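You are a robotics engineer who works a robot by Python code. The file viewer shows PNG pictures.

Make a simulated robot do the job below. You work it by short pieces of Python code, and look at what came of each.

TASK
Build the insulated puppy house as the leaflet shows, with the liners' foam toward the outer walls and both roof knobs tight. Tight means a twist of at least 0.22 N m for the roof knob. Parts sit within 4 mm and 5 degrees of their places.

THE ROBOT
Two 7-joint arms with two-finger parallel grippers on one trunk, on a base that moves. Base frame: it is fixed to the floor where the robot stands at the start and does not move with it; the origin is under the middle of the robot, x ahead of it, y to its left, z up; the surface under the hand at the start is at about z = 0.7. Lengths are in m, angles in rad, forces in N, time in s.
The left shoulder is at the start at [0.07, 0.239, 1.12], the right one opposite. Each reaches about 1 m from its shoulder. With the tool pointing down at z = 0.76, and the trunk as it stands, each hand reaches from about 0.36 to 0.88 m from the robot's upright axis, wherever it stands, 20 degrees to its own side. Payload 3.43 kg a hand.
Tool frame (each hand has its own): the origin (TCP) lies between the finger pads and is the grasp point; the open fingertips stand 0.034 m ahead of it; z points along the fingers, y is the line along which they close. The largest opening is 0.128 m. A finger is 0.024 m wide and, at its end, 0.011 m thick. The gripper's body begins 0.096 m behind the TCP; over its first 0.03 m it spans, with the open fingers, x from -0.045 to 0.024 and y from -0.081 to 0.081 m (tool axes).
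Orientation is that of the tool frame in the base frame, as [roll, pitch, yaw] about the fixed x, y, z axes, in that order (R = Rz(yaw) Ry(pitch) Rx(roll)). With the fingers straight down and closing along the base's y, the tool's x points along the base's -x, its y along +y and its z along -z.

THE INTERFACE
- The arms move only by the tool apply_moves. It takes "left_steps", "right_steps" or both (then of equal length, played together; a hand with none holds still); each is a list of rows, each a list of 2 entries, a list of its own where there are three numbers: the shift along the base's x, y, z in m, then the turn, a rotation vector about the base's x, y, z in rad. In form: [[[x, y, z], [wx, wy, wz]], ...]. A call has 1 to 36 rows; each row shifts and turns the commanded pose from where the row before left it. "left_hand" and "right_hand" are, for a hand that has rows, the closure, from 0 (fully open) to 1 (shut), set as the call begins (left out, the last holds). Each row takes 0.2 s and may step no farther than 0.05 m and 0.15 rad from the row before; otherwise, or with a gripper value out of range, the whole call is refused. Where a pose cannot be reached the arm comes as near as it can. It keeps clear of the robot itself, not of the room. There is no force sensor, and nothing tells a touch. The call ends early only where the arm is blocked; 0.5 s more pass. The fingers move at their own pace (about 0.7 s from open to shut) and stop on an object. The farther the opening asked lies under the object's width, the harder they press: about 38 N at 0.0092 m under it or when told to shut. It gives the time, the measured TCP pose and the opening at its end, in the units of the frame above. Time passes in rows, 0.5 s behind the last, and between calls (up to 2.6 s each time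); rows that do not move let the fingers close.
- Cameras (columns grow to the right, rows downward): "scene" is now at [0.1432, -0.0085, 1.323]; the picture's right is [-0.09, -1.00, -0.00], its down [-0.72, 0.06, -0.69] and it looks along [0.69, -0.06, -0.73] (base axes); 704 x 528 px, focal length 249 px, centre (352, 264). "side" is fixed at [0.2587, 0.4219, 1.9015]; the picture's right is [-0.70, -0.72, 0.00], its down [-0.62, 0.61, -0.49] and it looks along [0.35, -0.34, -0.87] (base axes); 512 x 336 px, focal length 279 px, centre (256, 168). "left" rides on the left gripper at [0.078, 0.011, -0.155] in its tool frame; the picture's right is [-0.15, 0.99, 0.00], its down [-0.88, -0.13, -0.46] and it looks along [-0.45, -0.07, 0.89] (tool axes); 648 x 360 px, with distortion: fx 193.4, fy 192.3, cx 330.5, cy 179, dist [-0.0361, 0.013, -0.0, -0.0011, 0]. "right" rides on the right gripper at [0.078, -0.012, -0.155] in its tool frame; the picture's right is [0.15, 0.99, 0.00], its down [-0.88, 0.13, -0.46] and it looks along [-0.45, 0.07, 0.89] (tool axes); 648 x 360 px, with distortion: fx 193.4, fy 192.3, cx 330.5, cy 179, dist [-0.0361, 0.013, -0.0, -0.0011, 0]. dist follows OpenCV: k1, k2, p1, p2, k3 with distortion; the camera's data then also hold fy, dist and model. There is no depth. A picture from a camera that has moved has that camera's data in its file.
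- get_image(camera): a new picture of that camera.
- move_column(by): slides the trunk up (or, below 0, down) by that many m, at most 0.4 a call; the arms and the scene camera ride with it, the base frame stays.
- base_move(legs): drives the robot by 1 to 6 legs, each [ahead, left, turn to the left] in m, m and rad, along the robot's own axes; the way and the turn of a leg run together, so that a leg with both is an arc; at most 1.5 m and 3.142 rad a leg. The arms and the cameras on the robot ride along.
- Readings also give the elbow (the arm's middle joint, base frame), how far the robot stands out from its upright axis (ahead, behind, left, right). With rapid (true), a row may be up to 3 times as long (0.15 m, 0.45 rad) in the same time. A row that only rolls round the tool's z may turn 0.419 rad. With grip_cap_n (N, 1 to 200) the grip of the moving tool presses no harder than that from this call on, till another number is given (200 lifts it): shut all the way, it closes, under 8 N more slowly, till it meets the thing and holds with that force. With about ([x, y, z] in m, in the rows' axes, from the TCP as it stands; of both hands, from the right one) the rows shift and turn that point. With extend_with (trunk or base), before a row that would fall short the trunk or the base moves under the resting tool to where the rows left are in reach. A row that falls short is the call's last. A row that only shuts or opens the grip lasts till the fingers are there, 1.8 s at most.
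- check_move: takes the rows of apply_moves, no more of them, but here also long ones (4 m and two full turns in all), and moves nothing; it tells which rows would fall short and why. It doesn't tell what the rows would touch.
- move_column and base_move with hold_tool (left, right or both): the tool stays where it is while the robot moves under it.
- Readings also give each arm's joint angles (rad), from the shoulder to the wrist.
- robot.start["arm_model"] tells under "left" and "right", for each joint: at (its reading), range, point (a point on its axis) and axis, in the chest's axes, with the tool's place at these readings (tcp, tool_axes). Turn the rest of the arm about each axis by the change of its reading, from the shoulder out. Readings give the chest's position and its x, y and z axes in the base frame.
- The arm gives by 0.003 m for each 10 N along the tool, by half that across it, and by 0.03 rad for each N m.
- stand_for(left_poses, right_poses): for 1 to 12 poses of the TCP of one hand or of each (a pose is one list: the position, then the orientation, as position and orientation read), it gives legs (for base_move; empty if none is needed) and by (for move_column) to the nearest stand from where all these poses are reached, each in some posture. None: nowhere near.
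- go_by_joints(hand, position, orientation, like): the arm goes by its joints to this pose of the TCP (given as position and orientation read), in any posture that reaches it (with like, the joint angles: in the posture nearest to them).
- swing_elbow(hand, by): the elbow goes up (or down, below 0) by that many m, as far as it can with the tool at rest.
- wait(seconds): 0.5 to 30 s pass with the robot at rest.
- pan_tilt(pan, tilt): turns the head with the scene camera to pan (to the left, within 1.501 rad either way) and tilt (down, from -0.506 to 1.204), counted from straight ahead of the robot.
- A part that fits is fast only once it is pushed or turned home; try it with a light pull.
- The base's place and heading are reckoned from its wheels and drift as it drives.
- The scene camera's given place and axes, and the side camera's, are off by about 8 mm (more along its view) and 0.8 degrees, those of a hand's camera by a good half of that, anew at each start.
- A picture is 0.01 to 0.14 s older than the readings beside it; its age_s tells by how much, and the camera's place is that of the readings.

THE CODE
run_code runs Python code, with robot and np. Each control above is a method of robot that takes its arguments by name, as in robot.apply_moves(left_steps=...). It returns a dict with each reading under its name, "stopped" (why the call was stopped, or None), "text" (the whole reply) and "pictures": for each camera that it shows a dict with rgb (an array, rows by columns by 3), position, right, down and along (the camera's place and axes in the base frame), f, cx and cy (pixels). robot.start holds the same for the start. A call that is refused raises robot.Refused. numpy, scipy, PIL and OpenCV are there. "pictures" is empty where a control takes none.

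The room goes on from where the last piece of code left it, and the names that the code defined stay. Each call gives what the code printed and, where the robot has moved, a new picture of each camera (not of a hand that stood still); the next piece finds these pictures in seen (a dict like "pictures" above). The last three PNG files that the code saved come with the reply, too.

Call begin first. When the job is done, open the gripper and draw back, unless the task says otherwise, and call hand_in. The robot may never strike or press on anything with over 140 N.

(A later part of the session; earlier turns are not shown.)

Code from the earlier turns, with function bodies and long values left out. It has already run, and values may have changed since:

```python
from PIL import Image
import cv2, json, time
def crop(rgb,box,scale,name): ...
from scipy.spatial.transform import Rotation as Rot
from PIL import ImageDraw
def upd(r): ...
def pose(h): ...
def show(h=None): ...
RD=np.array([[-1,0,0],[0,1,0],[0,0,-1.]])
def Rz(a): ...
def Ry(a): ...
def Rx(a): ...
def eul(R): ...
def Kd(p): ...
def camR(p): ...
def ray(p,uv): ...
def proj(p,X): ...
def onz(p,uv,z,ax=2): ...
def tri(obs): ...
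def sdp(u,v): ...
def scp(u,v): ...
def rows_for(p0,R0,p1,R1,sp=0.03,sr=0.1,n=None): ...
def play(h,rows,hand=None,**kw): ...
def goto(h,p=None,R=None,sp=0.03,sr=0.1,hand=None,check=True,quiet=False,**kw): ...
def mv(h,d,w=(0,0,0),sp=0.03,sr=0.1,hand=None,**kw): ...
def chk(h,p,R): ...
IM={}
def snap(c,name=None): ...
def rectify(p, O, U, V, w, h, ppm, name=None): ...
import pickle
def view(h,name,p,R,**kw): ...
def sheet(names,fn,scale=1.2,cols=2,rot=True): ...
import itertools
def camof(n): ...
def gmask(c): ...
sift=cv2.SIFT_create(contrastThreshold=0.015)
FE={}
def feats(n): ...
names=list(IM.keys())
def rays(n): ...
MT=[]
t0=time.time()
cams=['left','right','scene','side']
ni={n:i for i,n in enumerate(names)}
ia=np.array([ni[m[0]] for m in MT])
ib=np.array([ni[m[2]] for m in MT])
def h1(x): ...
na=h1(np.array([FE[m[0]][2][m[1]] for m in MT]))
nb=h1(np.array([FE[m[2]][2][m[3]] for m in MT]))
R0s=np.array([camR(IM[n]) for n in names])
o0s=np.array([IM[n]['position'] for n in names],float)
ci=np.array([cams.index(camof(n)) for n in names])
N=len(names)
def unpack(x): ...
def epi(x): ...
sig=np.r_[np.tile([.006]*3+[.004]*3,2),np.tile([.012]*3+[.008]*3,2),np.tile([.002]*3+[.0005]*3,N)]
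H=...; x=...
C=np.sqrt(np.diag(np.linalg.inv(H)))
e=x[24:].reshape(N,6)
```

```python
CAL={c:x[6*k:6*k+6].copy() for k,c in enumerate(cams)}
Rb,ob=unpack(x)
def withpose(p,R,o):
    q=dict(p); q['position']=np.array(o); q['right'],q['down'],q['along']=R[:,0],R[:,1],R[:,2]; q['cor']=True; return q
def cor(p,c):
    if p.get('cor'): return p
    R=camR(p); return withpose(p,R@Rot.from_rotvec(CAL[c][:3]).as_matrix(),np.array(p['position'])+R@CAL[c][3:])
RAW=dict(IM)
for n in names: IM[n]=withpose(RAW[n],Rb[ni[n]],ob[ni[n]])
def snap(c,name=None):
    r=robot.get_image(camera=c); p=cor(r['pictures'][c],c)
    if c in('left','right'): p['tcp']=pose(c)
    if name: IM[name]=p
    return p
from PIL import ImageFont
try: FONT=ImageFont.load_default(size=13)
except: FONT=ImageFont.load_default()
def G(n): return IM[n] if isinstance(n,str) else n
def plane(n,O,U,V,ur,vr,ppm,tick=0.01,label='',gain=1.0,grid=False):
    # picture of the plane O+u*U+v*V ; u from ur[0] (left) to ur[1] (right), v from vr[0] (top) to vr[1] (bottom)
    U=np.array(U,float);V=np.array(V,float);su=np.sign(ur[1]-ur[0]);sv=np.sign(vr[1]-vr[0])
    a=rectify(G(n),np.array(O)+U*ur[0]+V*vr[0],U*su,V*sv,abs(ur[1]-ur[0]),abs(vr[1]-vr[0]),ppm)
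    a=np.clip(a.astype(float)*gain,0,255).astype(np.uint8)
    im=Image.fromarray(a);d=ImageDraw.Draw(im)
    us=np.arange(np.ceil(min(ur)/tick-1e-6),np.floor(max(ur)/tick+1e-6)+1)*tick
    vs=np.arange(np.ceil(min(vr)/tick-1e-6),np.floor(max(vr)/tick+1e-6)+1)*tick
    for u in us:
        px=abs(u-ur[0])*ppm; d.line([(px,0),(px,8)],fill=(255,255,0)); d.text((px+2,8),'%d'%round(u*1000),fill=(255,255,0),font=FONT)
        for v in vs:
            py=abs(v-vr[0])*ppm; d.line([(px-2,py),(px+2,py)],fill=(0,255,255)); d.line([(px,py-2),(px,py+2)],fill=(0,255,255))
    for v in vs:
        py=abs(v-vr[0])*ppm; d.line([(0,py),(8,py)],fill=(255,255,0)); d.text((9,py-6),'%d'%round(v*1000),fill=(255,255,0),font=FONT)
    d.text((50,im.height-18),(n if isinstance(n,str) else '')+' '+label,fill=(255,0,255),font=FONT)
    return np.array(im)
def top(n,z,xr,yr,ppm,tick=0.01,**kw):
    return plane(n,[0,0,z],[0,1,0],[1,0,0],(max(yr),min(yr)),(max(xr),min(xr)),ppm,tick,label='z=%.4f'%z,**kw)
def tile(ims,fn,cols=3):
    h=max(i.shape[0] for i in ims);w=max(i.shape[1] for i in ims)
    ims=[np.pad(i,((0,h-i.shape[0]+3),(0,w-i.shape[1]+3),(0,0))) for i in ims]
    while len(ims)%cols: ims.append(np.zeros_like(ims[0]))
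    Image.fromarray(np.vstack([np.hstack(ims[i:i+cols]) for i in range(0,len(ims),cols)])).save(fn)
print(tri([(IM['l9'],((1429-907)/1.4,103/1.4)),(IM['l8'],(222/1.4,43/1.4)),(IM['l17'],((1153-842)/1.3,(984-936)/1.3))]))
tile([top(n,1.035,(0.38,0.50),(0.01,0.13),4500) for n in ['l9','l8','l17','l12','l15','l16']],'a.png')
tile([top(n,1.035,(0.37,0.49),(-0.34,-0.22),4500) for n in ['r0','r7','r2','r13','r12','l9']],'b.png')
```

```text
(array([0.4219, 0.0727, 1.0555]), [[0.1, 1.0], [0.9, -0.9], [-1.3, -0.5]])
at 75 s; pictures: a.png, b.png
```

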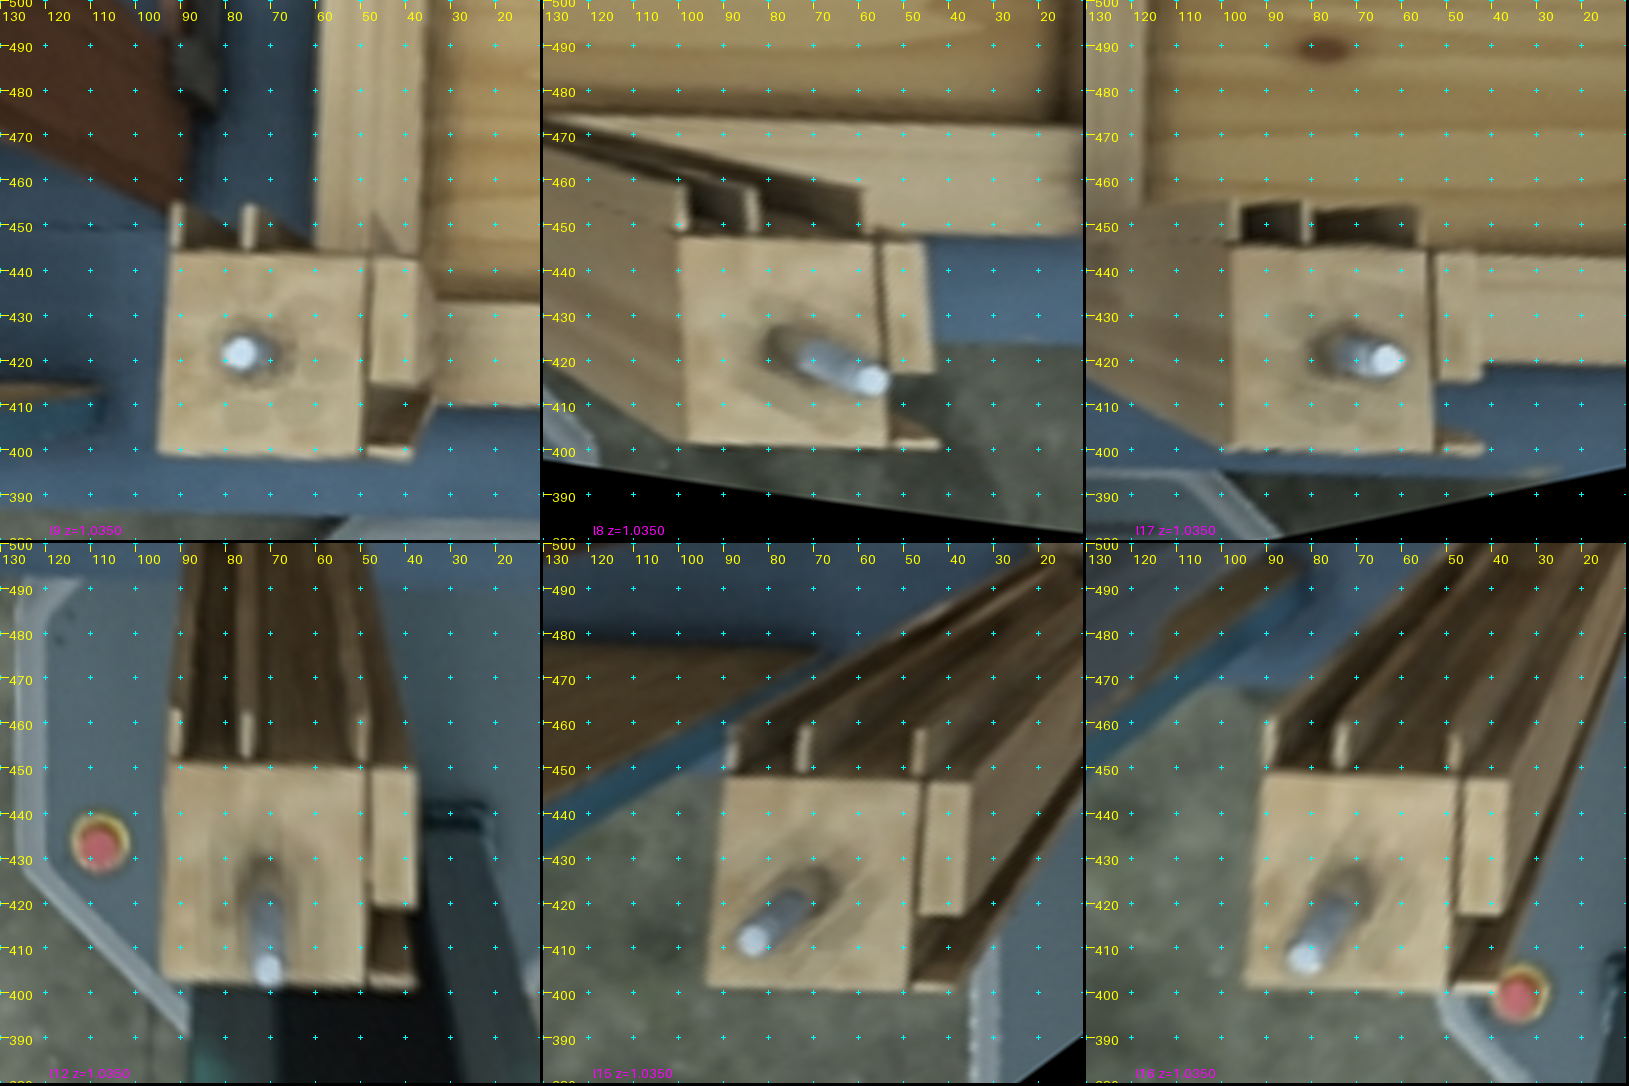

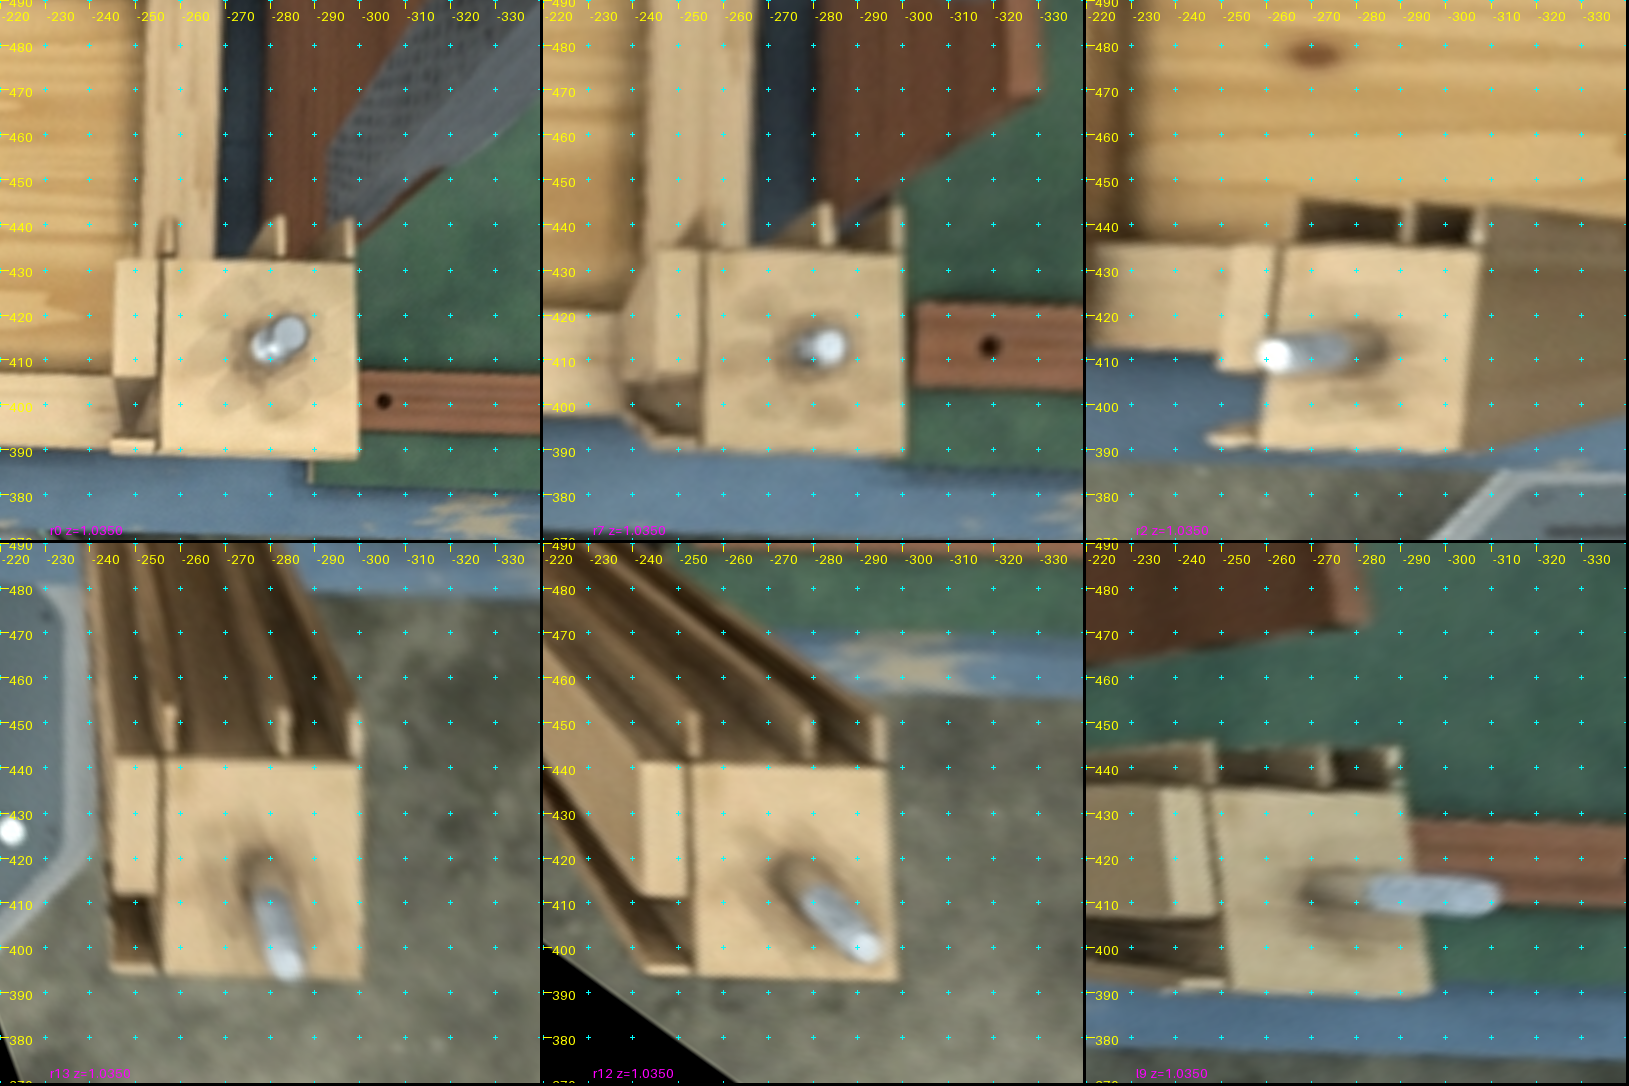

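```python
def triX(obs):
    A=np.zeros((3,3));b=np.zeros(3);L=[]
    for n,X in obs:
        o=np.array(G(n)['position']);v=np.array(X)-o;d=np.linalg.norm(v);v/=d;M=(np.eye(3)-np.outer(v,v))/d**2;A+=M;b+=M@o;L.append((o,v))
    X=np.linalg.solve(A,b)
    return X,np.round([np.linalg.norm(np.cross(X-o,v))*1000 for o,v in L],1)
def tp(px,py,z,xr,yr,ppm,cols=3):
    w=int(abs(yr[1]-yr[0])*ppm+1e-6)+3;h=int(abs(xr[1]-xr[0])*ppm+1e-6)+3
    return int(py//h)*cols+int(px//w),np.array([max(xr)-(py%h)/ppm,max(yr)-(px%w)/ppm,z])
def triT(ns,pts,*a,**k):
    obs=[]
    for px,py in pts:
        i,X=tp(px,py,*a,**k);obs.append((ns[i],X))
    return triX(obs)
A_=(['l9','l8','l17','l12','l15','l16'],)
a_=(1.035,(0.38,0.50),(0.01,0.13),4500)
for nm,pts in dict(OF=[(157,453),(686,444),(1228,449),(160,982),(706,985),(1243,986)],OB=[(171,252),(677,236),(1231,247),(169,762),(724,775),(1263,771)],IF=[(363,460),(890,449),(1434,453),(365,988),(909,989),(1447,991)],IB=[(369,255),(874,241),(1428,251),(366,767),(920,779),(1454,776)],stud=[(240,353),(873,380),(1386,360),(268,970),(753,940),(1305,957)],rib0=[(177,204),(680,185),(176,709),(733,724),(1271,716)],rib1=[(251,205),(751,188),(1305,201),(247,711),(805,726),(1342,722)],rib2=[(362,713),(920,729),(1455,733)],frontrib=[(413,453),(938,444),(1482,449),(418,980),(957,986)],blockF=[(416,384),(934,373),(1480,380),(417,909),(963,915),(1502,915)]).items():
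    print('NL',nm,*triT(*A_,pts,*a_))
A_=(['r0','r7','r2','r13','r12','l9'],)
a_=(1.035,(0.37,0.49),(-0.34,-0.22),4500)
for nm,pts in dict(OF=[(358,459),(907,456),(1462,451),(364,981),(899,980),(1433,997)],OB=[(356,262),(903,255),(1482,249),(361,763),(886,767),(1402,795)],IF=[(161,455),(706,451),(1258,448),(162,975),(697,976),(1230,992)],IB=[(164,258),(706,251),(1284,245),(163,758),(693,764),(1214,789)],stud=[(289,333),(829,346),(1274,355),(288,964),(865,947)],rib0=[(350,218),(897,206),(1477,204),(355,711),(878,715),(1392,748)],rib1=[(281,215),(827,204),(1408,201),(284,708),(808,713),(1323,745)],rib2=[(169,217),(170,705),(693,711),(1208,741)],frontrib=[(110,446),(1206,439),(111,968),(646,968),(1181,985)],blockF=[(113,377),(1218,369),(112,894),(642,896),(1170,913)]).items():
    print('NR',nm,*triT(*A_,pts,*a_))
tile([top(n,0.97,(0.71,0.83),(0.0,0.12),4500) for n in ['l11','l12','l10','l4','r12','r5']],'a.png')
tile([top(n,0.97,(0.70,0.82),(-0.35,-0.23),4500) for n in ['r5','r4','r6','r13','r9','l11']],'b.png')
tile([top(n,0.74,(0.36,0.84),(-0.35,0.13),1700,tick=0.04) for n in ['l10','r6','l12','r8']],'c.png',2)
```

```text
NL OF [0.3993 0.0962 1.0307] [0.4 0.6 0.9 1.4 0.3 0.8]
NL OB [0.4451 0.0944 1.025 ] [0.3 0.5 0.2 1.3 0.4 0.5]
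NL IF [0.3981 0.0499 1.0308] [0.8 0.5 0.8 1.4 0.7 1. ]
NL IB [0.4443 0.0492 1.0256] [0.6 0.5 0.3 1.5 0.3 1.4]
NL stud [0.4219 0.0724 1.0572] [0.3 0.6 0.6 1.6 0.3 0.6]
NL rib0 [0.4566 0.093  1.0237] [0.7 0.4 1.5 0.3 0.7]
NL rib1 [0.4559 0.0765 1.0234] [0.2 0.4 0.5 1.4 0.4 0.8]
NL rib2 [0.4561 0.0492 1.027 ] [1.5 0.3 1.7]
NL frontrib [0.3992 0.0385 1.0301] [0.3 0.3 0.9 2.  1. ]
NL blockF [0.4146 0.0382 1.0289] [0.4 0.6 1.  1.7 0.4 0.9]
NR OF [ 0.3884 -0.3016  1.0303] [0.6 0.6 1.  0.8 1.4 0.9]
NR OB [ 0.4347 -0.3027  1.0247] [0.1 0.3 0.6 0.3 0.7 0.3]
NR IF [ 0.3894 -0.2562  1.0304] [0.6 0.5 1.3 0.9 1.3 0.6]
NR IB [ 0.4357 -0.2572  1.0253] [0.3 0.4 0.4 0.6 0.8 1.1]
NR stud [ 0.4125 -0.279   1.0564] [0.2 0.1 0.8 0.8 0.8]
NR rib0 [ 0.4458 -0.3016  1.0236] [0.3 0.2 1.2 0.6 1.1 0.5]
NR rib1 [ 0.4464 -0.2852  1.0235] [0.2 0.3 0.9 0.5 0.9 0.6]
NR rib2 [ 0.4466 -0.2588  1.0221] [0.5 0.5 0.7 1.5]
NR frontrib [ 0.3913 -0.2444  1.0307] [0.5 1.1 0.9 1.4 0.8]
NR blockF [ 0.4071 -0.2449  1.0284] [0.2 0.8 0.4 0.6 0.4]
at 75 s; pictures: a.png, b.png, c.png
```

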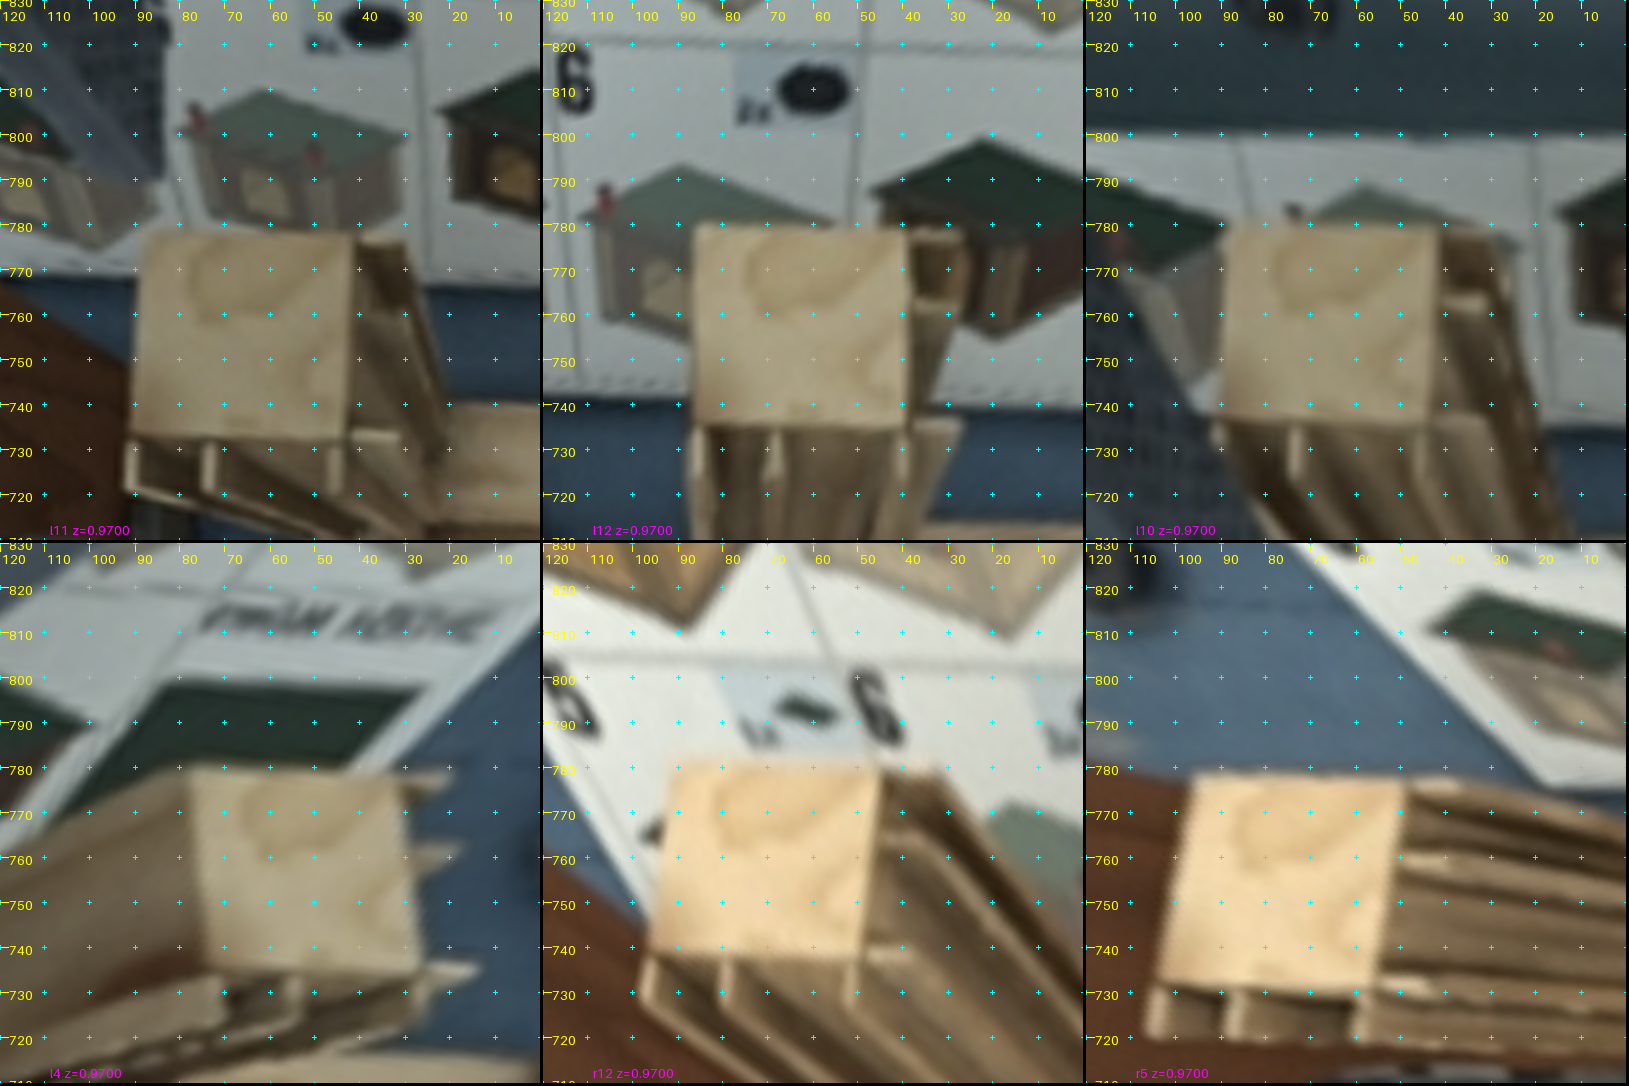

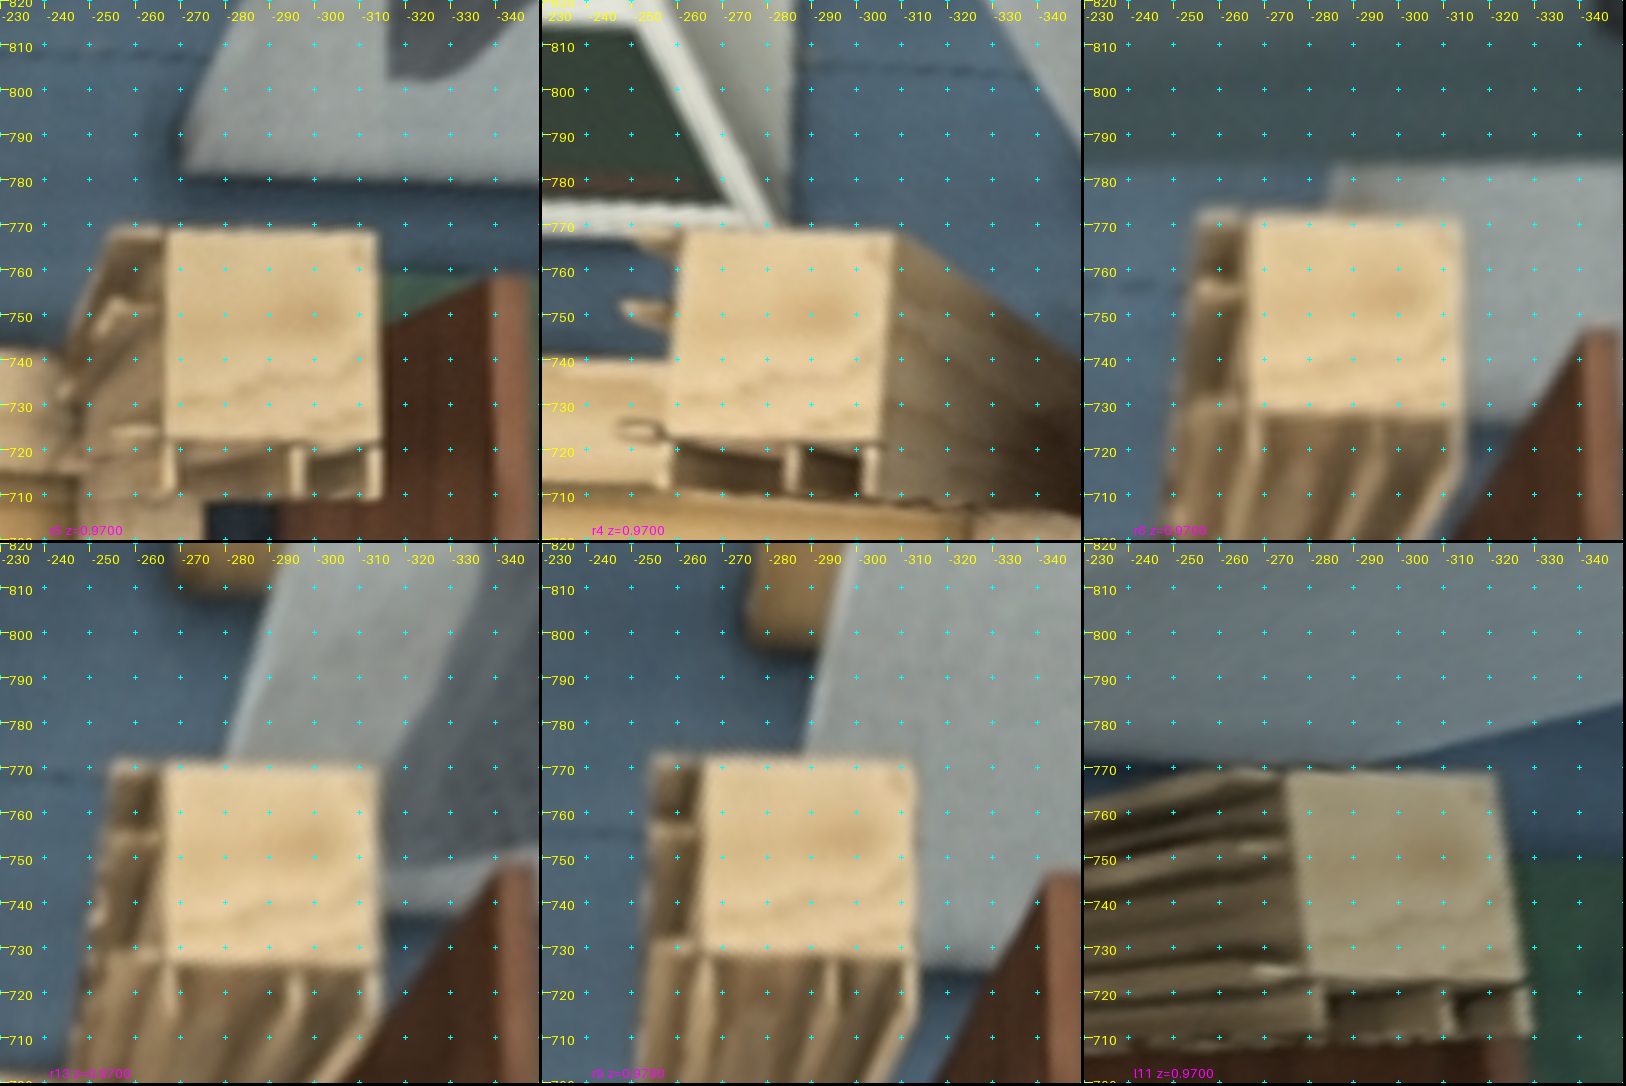

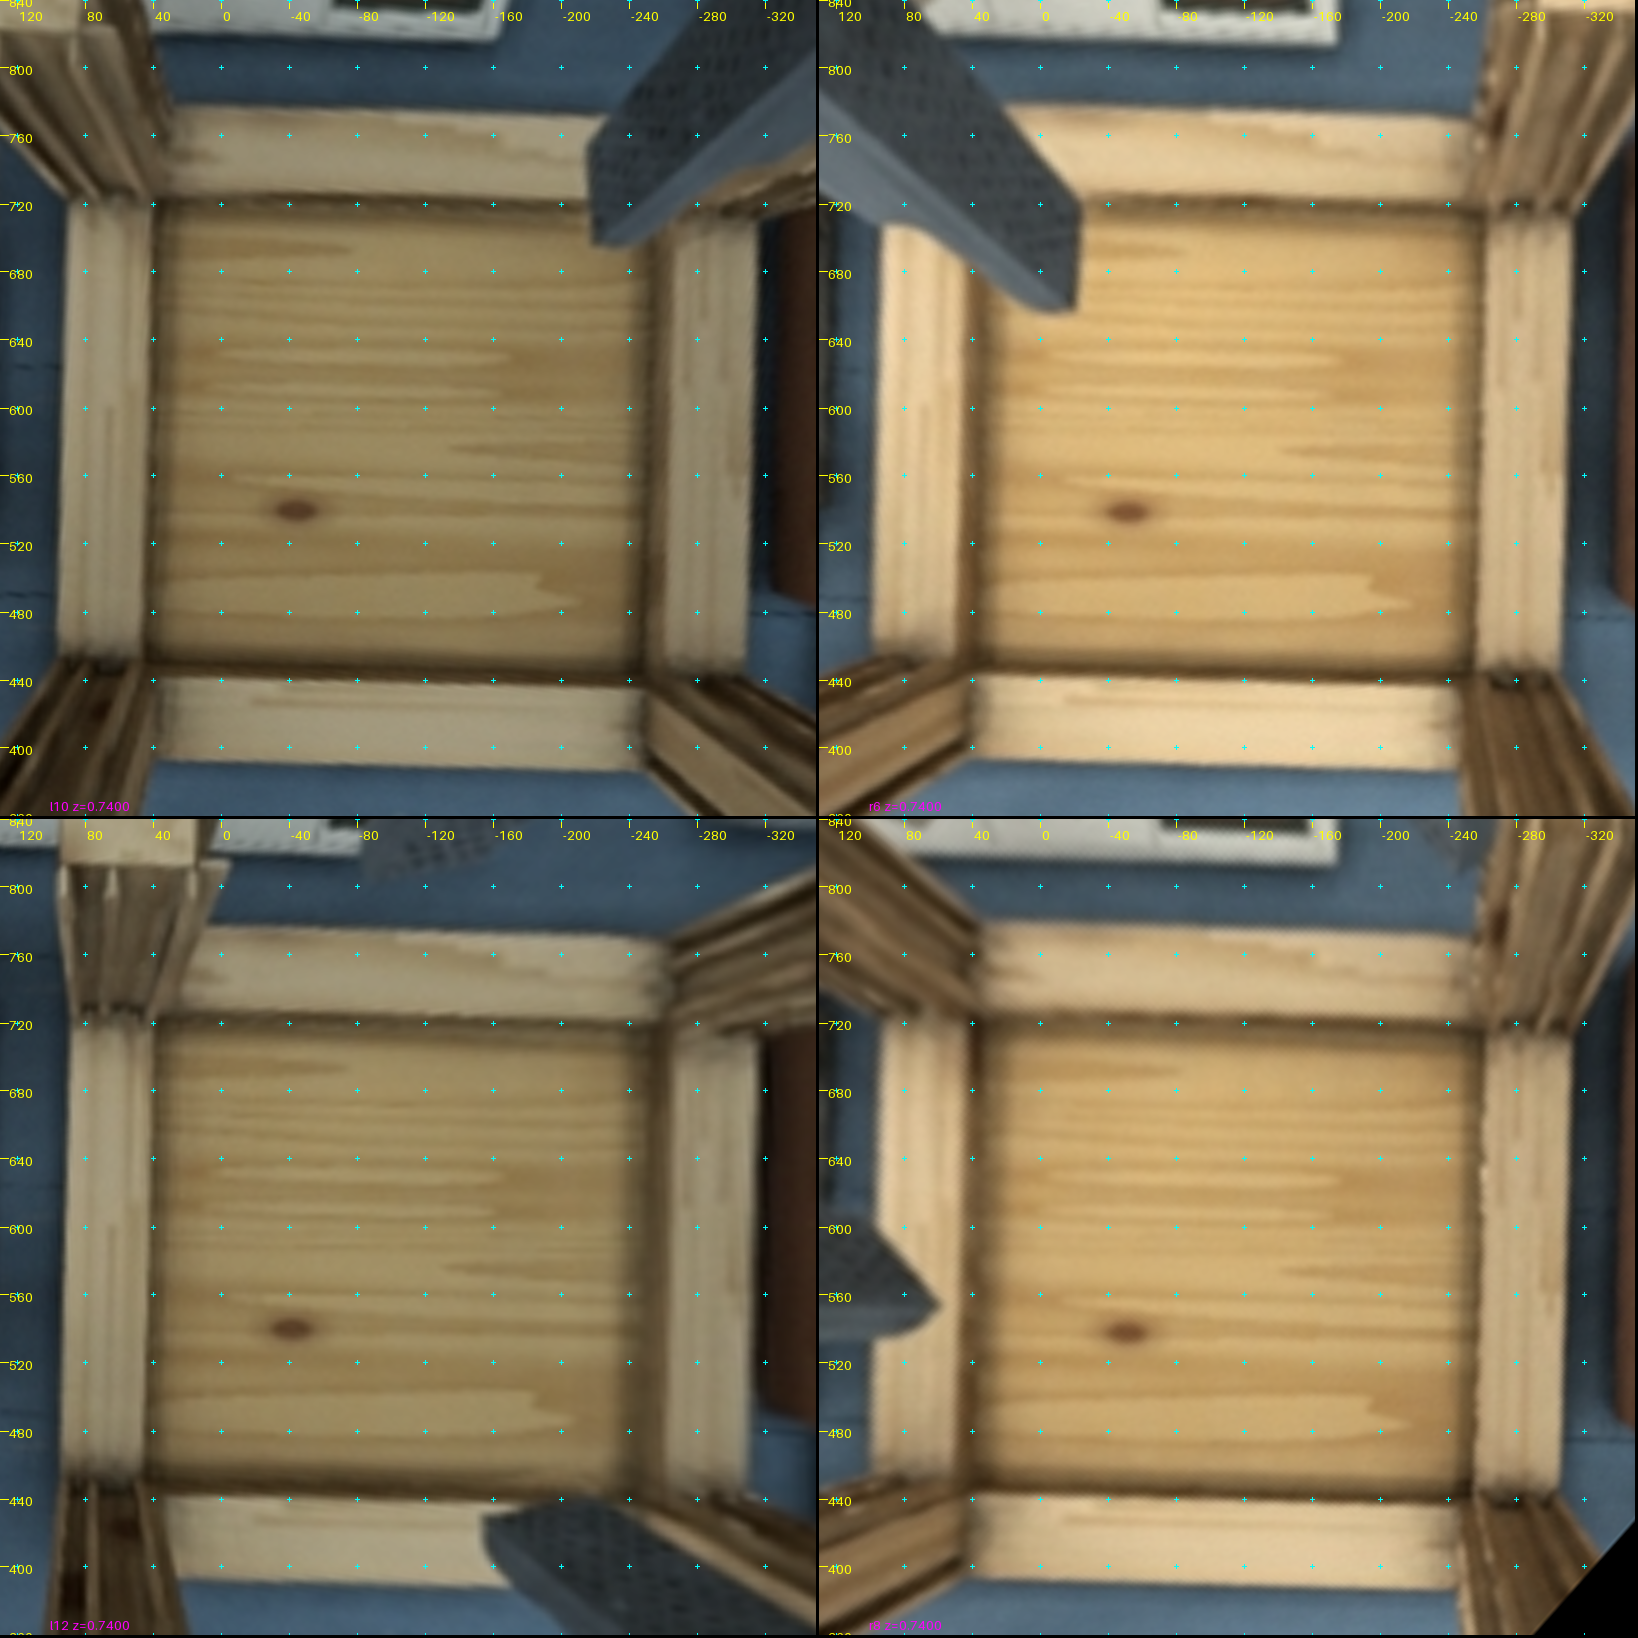

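```python
def triO(ns,pts,z,xr,yr,ppm,w,h,cols=3):
    obs=[]
    for px,py in pts:
        obs.append((ns[int(py//h)*cols+int(px//w)],np.array([max(xr)-(py%h)/ppm,max(yr)-(px%w)/ppm,z])))
    return triX(obs)
ns=['l11','l12','l10','l4','r12','r5']
PT={}
for nm,pts in dict(OB=[(142,231),(696,224),(1227,220),(188,768),(672,762),(1195,773)],IB=[(356,236),(907,229),(1440,226),(400,773),(884,767),(1407,779)],OF=[(131,433),(693,423),(1213,420),(209,964),(648,953),(1160,986)],IF=[(346,438),(909,429),(1428,425),(421,970),(862,957),(1376,992)],rib0=[(131,490),(698,473),(648,1008),(1155,1038)],rib1=[(208,490),(774,475),(1295,474),(726,1008),(1232,1038)],rib2=[(335,492),(902,477),(1420,474),(851,1010),(1360,1039)],b2=[(400,436),(962,426),(479,970),(912,956),(1429,988)],b1=[(960,303),(1486,302),(460,849),(1450,862)],b0=[(402,245),(962,236),(452,778),(1458,786)]).items():
    X,e=triO(ns,pts,0.97,(0.71,0.83),(0.0,0.12),4500,543,543); PT['FL'+nm]=X; print('FL',nm,X,e)
ns=['r5','r4','r6','r13','r9','l11']
for nm,pts in dict(OB=[(377,232),(896,233),(1463,219),(377,765),(914,761),(1495,773)],IB=[(166,229),(683,229),(1250,213),(166,761),(704,756),(1286,769)],OF=[(381,443),(880,443),(1463,418),(381,969),(918,957),(1526,982)],IF=[(166,438),(665,438),(1248,413),(166,964),(702,953),(1312,978)],rib0=[(373,498),(871,497),(373,1019),(910,1008),(1526,1034)],rib1=[(297,498),(792,495),(295,1016),(831,1008),(1448,1033)],rib2=[(168,493),(662,490),(168,1016),(704,1005),(1318,1029)],b2=[(111,432),(617,430),(111,955),(650,946),(1253,970)],b1=[(110,305),(620,307),(1197,289),(650,829),(1238,847)],b0=[(110,233),(634,239),(1197,215),(111,766),(651,759),(1232,773)]).items():
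    X,e=triO(ns,pts,0.97,(0.70,0.82),(-0.35,-0.23),4500,542,543); PT['FR'+nm]=X; print('FR',nm,X,e)
def rectify(p,O,U,V,w,h,ppm,name=None):
    us=np.arange(int(round(w*ppm)))/ppm; vs=np.arange(int(round(h*ppm)))/ppm
    uu,vv=np.meshgrid(us,vs)
    X=np.array(O)+uu[...,None]*np.array(U)+vv[...,None]*np.array(V)
    Xc=(X-np.array(p['position']))@camR(p)
    x=Xc[...,0]/Xc[...,2];y=Xc[...,1]/Xc[...,2]
    K,d=Kd(p); r2=x*x+y*y; f=1+d[0]*r2+d[1]*r2*r2+d[4]*r2**3
    xd=x*f+2*d[2]*x*y+d[3]*(r2+2*x*x); yd=y*f+d[2]*(r2+2*y*y)+2*d[3]*x*y
    mx=(K[0,0]*xd+K[0,2]).astype(np.float32);my=(K[1,1]*yd+K[1,2]).astype(np.float32)
    mx[Xc[...,2]<=0]=-10
    out=cv2.remap(np.asarray(p['rgb']).astype(np.uint8),mx,my,cv2.INTER_CUBIC)
    if name: Image.fromarray(out).save(name)
    return out
def sweep(ns,xr,yr,zs,ppm=700):
    out=[]
    for z in zs:
        A=[]
        for n in ns:
            a=rectify(G(n),[max(xr),max(yr),z],[0,-1,0],[-1,0,0],abs(yr[1]-yr[0]),abs(xr[1]-xr[0]),ppm).astype(np.float32).mean(2)
            a=cv2.GaussianBlur(a,(0,0),1.2)-cv2.GaussianBlur(a,(0,0),6); A.append((a-a.mean()).ravel()/a.std())
        A=np.array(A);Cc=A@A.T/A.shape[1]; out.append((Cc.sum()-len(ns))/len(ns)/(len(ns)-1))
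    k=int(np.argmax(out)); return round(zs[k],4),round(out[k],3)
zs=np.arange(0.68,0.76,0.0005)
print('recess',sweep(['l10','r6','l12','r8','l13','l15','r3','r9','l16','r12'],(0.50,0.66),(-0.2,0.0),zs))
print('sill near',sweep(['l10','r6','r8','l9','r7','r12','sc0'],(0.38,0.45),(-0.2,0.0),zs))
print('sill far',sweep(['l10','r6','r8','l12','r5','r12','l11','l16'],(0.715,0.79),(-0.2,-0.03),zs))
print('sill left',sweep(['l10','r6','l12','l13','r12','l9','l15'],(0.49,0.64),(0.035,0.11),zs))
print('bench',sweep(['l11','l2','l14','l4'],(0.84,0.95),(0.33,0.5),zs))
print('bench2',sweep(['r0','r7','r2','sc0'],(0.33,0.37),(-0.52,-0.40),zs))
print('roof',sweep(['r3','r2','r6','r4','sc0'],(0.52,0.72),(-0.72,-0.56),zs))
```

```text
FL OB [0.7763 0.0859 0.9785] [0.2 0.2 0.4 0.1 0.4 0.4]
FL IB [0.7752 0.0399 0.9785] [0.1 0.1 0.2 0.  0.4 0.3]
FL OF [0.7314 0.0866 0.9844] [0.5 0.5 0.5 0.7 0.  1. ]
FL IF [0.7303 0.0411 0.9844] [0.6 1.  0.4 0.8 0.2 1.2]
FL rib0 [0.7195 0.0856 0.9863] [0.4 0.6 0.7 0.2]
FL rib1 [0.7195 0.0695 0.9859] [0.5 0.5 0.2 0.5 0.2]
FL rib2 [0.7191 0.0428 0.9861] [0.6 1.  0.1 0.6 0.1]
FL b2 [0.7306 0.0297 0.9849] [0.6 0.8 0.2 0.6 0.7]
FL b1 [0.7578 0.0292 0.9808] [0.5 0.4 0.2 0.6]
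FL b0 [0.7734 0.0293 0.9789] [0.8 1.1 0.5 0.6]
FR OB [ 0.7665 -0.3115  0.9782] [0.2 0.3 0.6 0.2 0.5 0.2]
FR IB [ 0.7672 -0.2657  0.9788] [0.  0.3 0.2 0.2 0.3 0.2]
FR OF [ 0.7206 -0.3105  0.9845] [0.3 0.3 0.2 0.9 0.5 0.5]
FR IF [ 0.7217 -0.2649  0.9846] [0.3 0.2 0.2 0.7 0.5 0.3]
FR rib0 [ 0.7093 -0.3086  0.9856] [0.3 0.4 0.5 0.5 0.8]
FR rib1 [ 0.7095 -0.2922  0.9859] [0.3 0.2 0.2 0.4 0.8]
FR rib2 [ 0.7104 -0.2652  0.9857] [0.1 0.3 0.9 0.2 0.8]
FR b2 [ 0.7235 -0.2537  0.9834] [0.3 0.4 0.1 0.6 0.3]
FR b1 [ 0.7502 -0.2536  0.9809] [0.4 0.5 0.7 0.2 0.2]
FR b0 [ 0.7663 -0.2541  0.9785] [0.5 1.5 0.9 0.2 0.6 0.4]
recess (np.float64(0.7205), np.float32(0.917))
sill near (np.float64(0.7455), np.float32(0.85))
sill far (np.float64(0.7465), np.float32(0.97))
sill left (np.float64(0.7465), np.float32(0.902))
bench (np.float64(0.705), np.float32(0.479))
bench2 (np.float64(0.7125), np.float32(0.833))
roof (np.float64(0.7245), np.float32(0.31))
at 75 s; pictures: none, as the robot has not moved
```

```python
FC=np.array([0.5826,-0.1078,0]);FY=-1.5
def F2W(p): return FC+Rz(FY)@np.array(p,float)
def W2F(p): return Rz(-FY)@(np.array(p,float)-FC)
for k,v in PT.items(): print(k,W2F(v)*1000)
for v in [[0.3993,0.0962,1.0307],[0.4451,0.0944,1.025],[0.3981,0.0499,1.0308],[0.4443,0.0492,1.0256],[0.4219,0.0724,1.0572],[0.4566,0.093,1.0237],[0.4559,0.0765,1.0234],[0.4561,0.0492,1.027],[0.3992,0.0385,1.0301],[0.4146,0.0382,1.0289],[0.3884,-0.3016,1.0303],[0.4347,-0.3027,1.0247],[0.3894,-0.2562,1.0304],[0.4357,-0.2572,1.0253],[0.4125,-0.279,1.0564],[0.4458,-0.3016,1.0236],[0.4464,-0.2852,1.0235],[0.4466,-0.2588,1.0221],[0.3913,-0.2444,1.0307],[0.4071,-0.2449,1.0284]]: print(W2F(v)*1000)
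def ftop(n,z,xr,yr,ppm,tick=0.01,**kw):
    return plane(n,FC+[0,0,z],Rz(FY)[:,1],Rz(FY)[:,0],(max(yr),min(yr)),(max(xr),min(xr)),ppm,tick,label='F z=%.4f'%z,**kw)
tile([ftop(n,0.7465,(-0.21,0.21),(-0.22,0.22),1900,tick=0.02) for n in ['l10','r6','l9','r12']],'a.png',2)
tile([top(n,1.0,(0.78,1.06),(-0.68,-0.24),1800,tick=0.04) for n in ['r4','r5','l2','l11']],'b.png',2)
tile([top(n,0.98,(0.36,0.86),(0.12,0.60),1600,tick=0.04) for n in ['l4','l5','l8','l6']],'c.png',2)
```

```text
FLOB [188.5886 198.6789 978.492 ]
FLIB [188.6522 152.7296 978.4907]
FLOF [143.6528 198.2531 984.4457]
FLIF [143.7089 152.7263 984.4169]
FLrib0 [131.8247 196.8966 986.2903]
FLrib1 [132.1691 180.8143 985.9314]
FLrib2 [132.5119 154.1266 986.0963]
FLb2 [144.3418 141.3138 984.9299]
FLb1 [171.5349 141.5775 980.787 ]
FLb0 [187.1517 142.0038 978.9178]
FROB [ 189.2025 -198.7924  978.1862]
FRIB [ 188.6786 -153.0394  978.8239]
FROF [ 143.2949 -198.9698  984.514 ]
FRIF [ 143.1203 -153.4357  984.5562]
FRrib0 [ 131.9427 -197.432   985.6341]
FRrib1 [ 131.73   -180.9971  985.9327]
FRrib2 [ 131.8361 -153.9656  985.7088]
FRb2 [ 144.6379 -142.1476  983.3888]
FRb1 [ 171.3561 -141.3786  980.8585]
FRb0 [ 187.4393 -141.4883  978.4579]
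[-188.5773  199.1319 1030.7   ]
[-142.7459  198.5314 1025.    ]
[-188.5649  152.8163 1030.8   ]
[-142.3624  153.3259 1025.6   ]
[-165.362   175.9316 1057.2   ]
[-131.2132  197.4329 1023.7   ]
[-131.481   180.9202 1023.4   ]
[-130.5664  153.6348 1027.    ]
[-187.1668  141.449  1030.1   ]
[-171.7643  141.5522 1028.9   ]
[-189.0604 -198.8172 1030.3   ]
[-142.7474 -198.7048 1024.7   ]
[-189.2491 -153.4065 1030.4   ]
[-142.9388 -153.1942 1025.3   ]
[-165.5602 -175.594  1056.4   ]
[-131.68   -197.3146 1023.6   ]
[-131.5095 -180.9045 1023.5   ]
[-132.0007 -154.5083 1022.1   ]
[-187.6587 -141.5608 1030.7   ]
[-171.851  -141.6471 1028.4   ]
at 75 s; pictures: a.png, b.png, c.png
```

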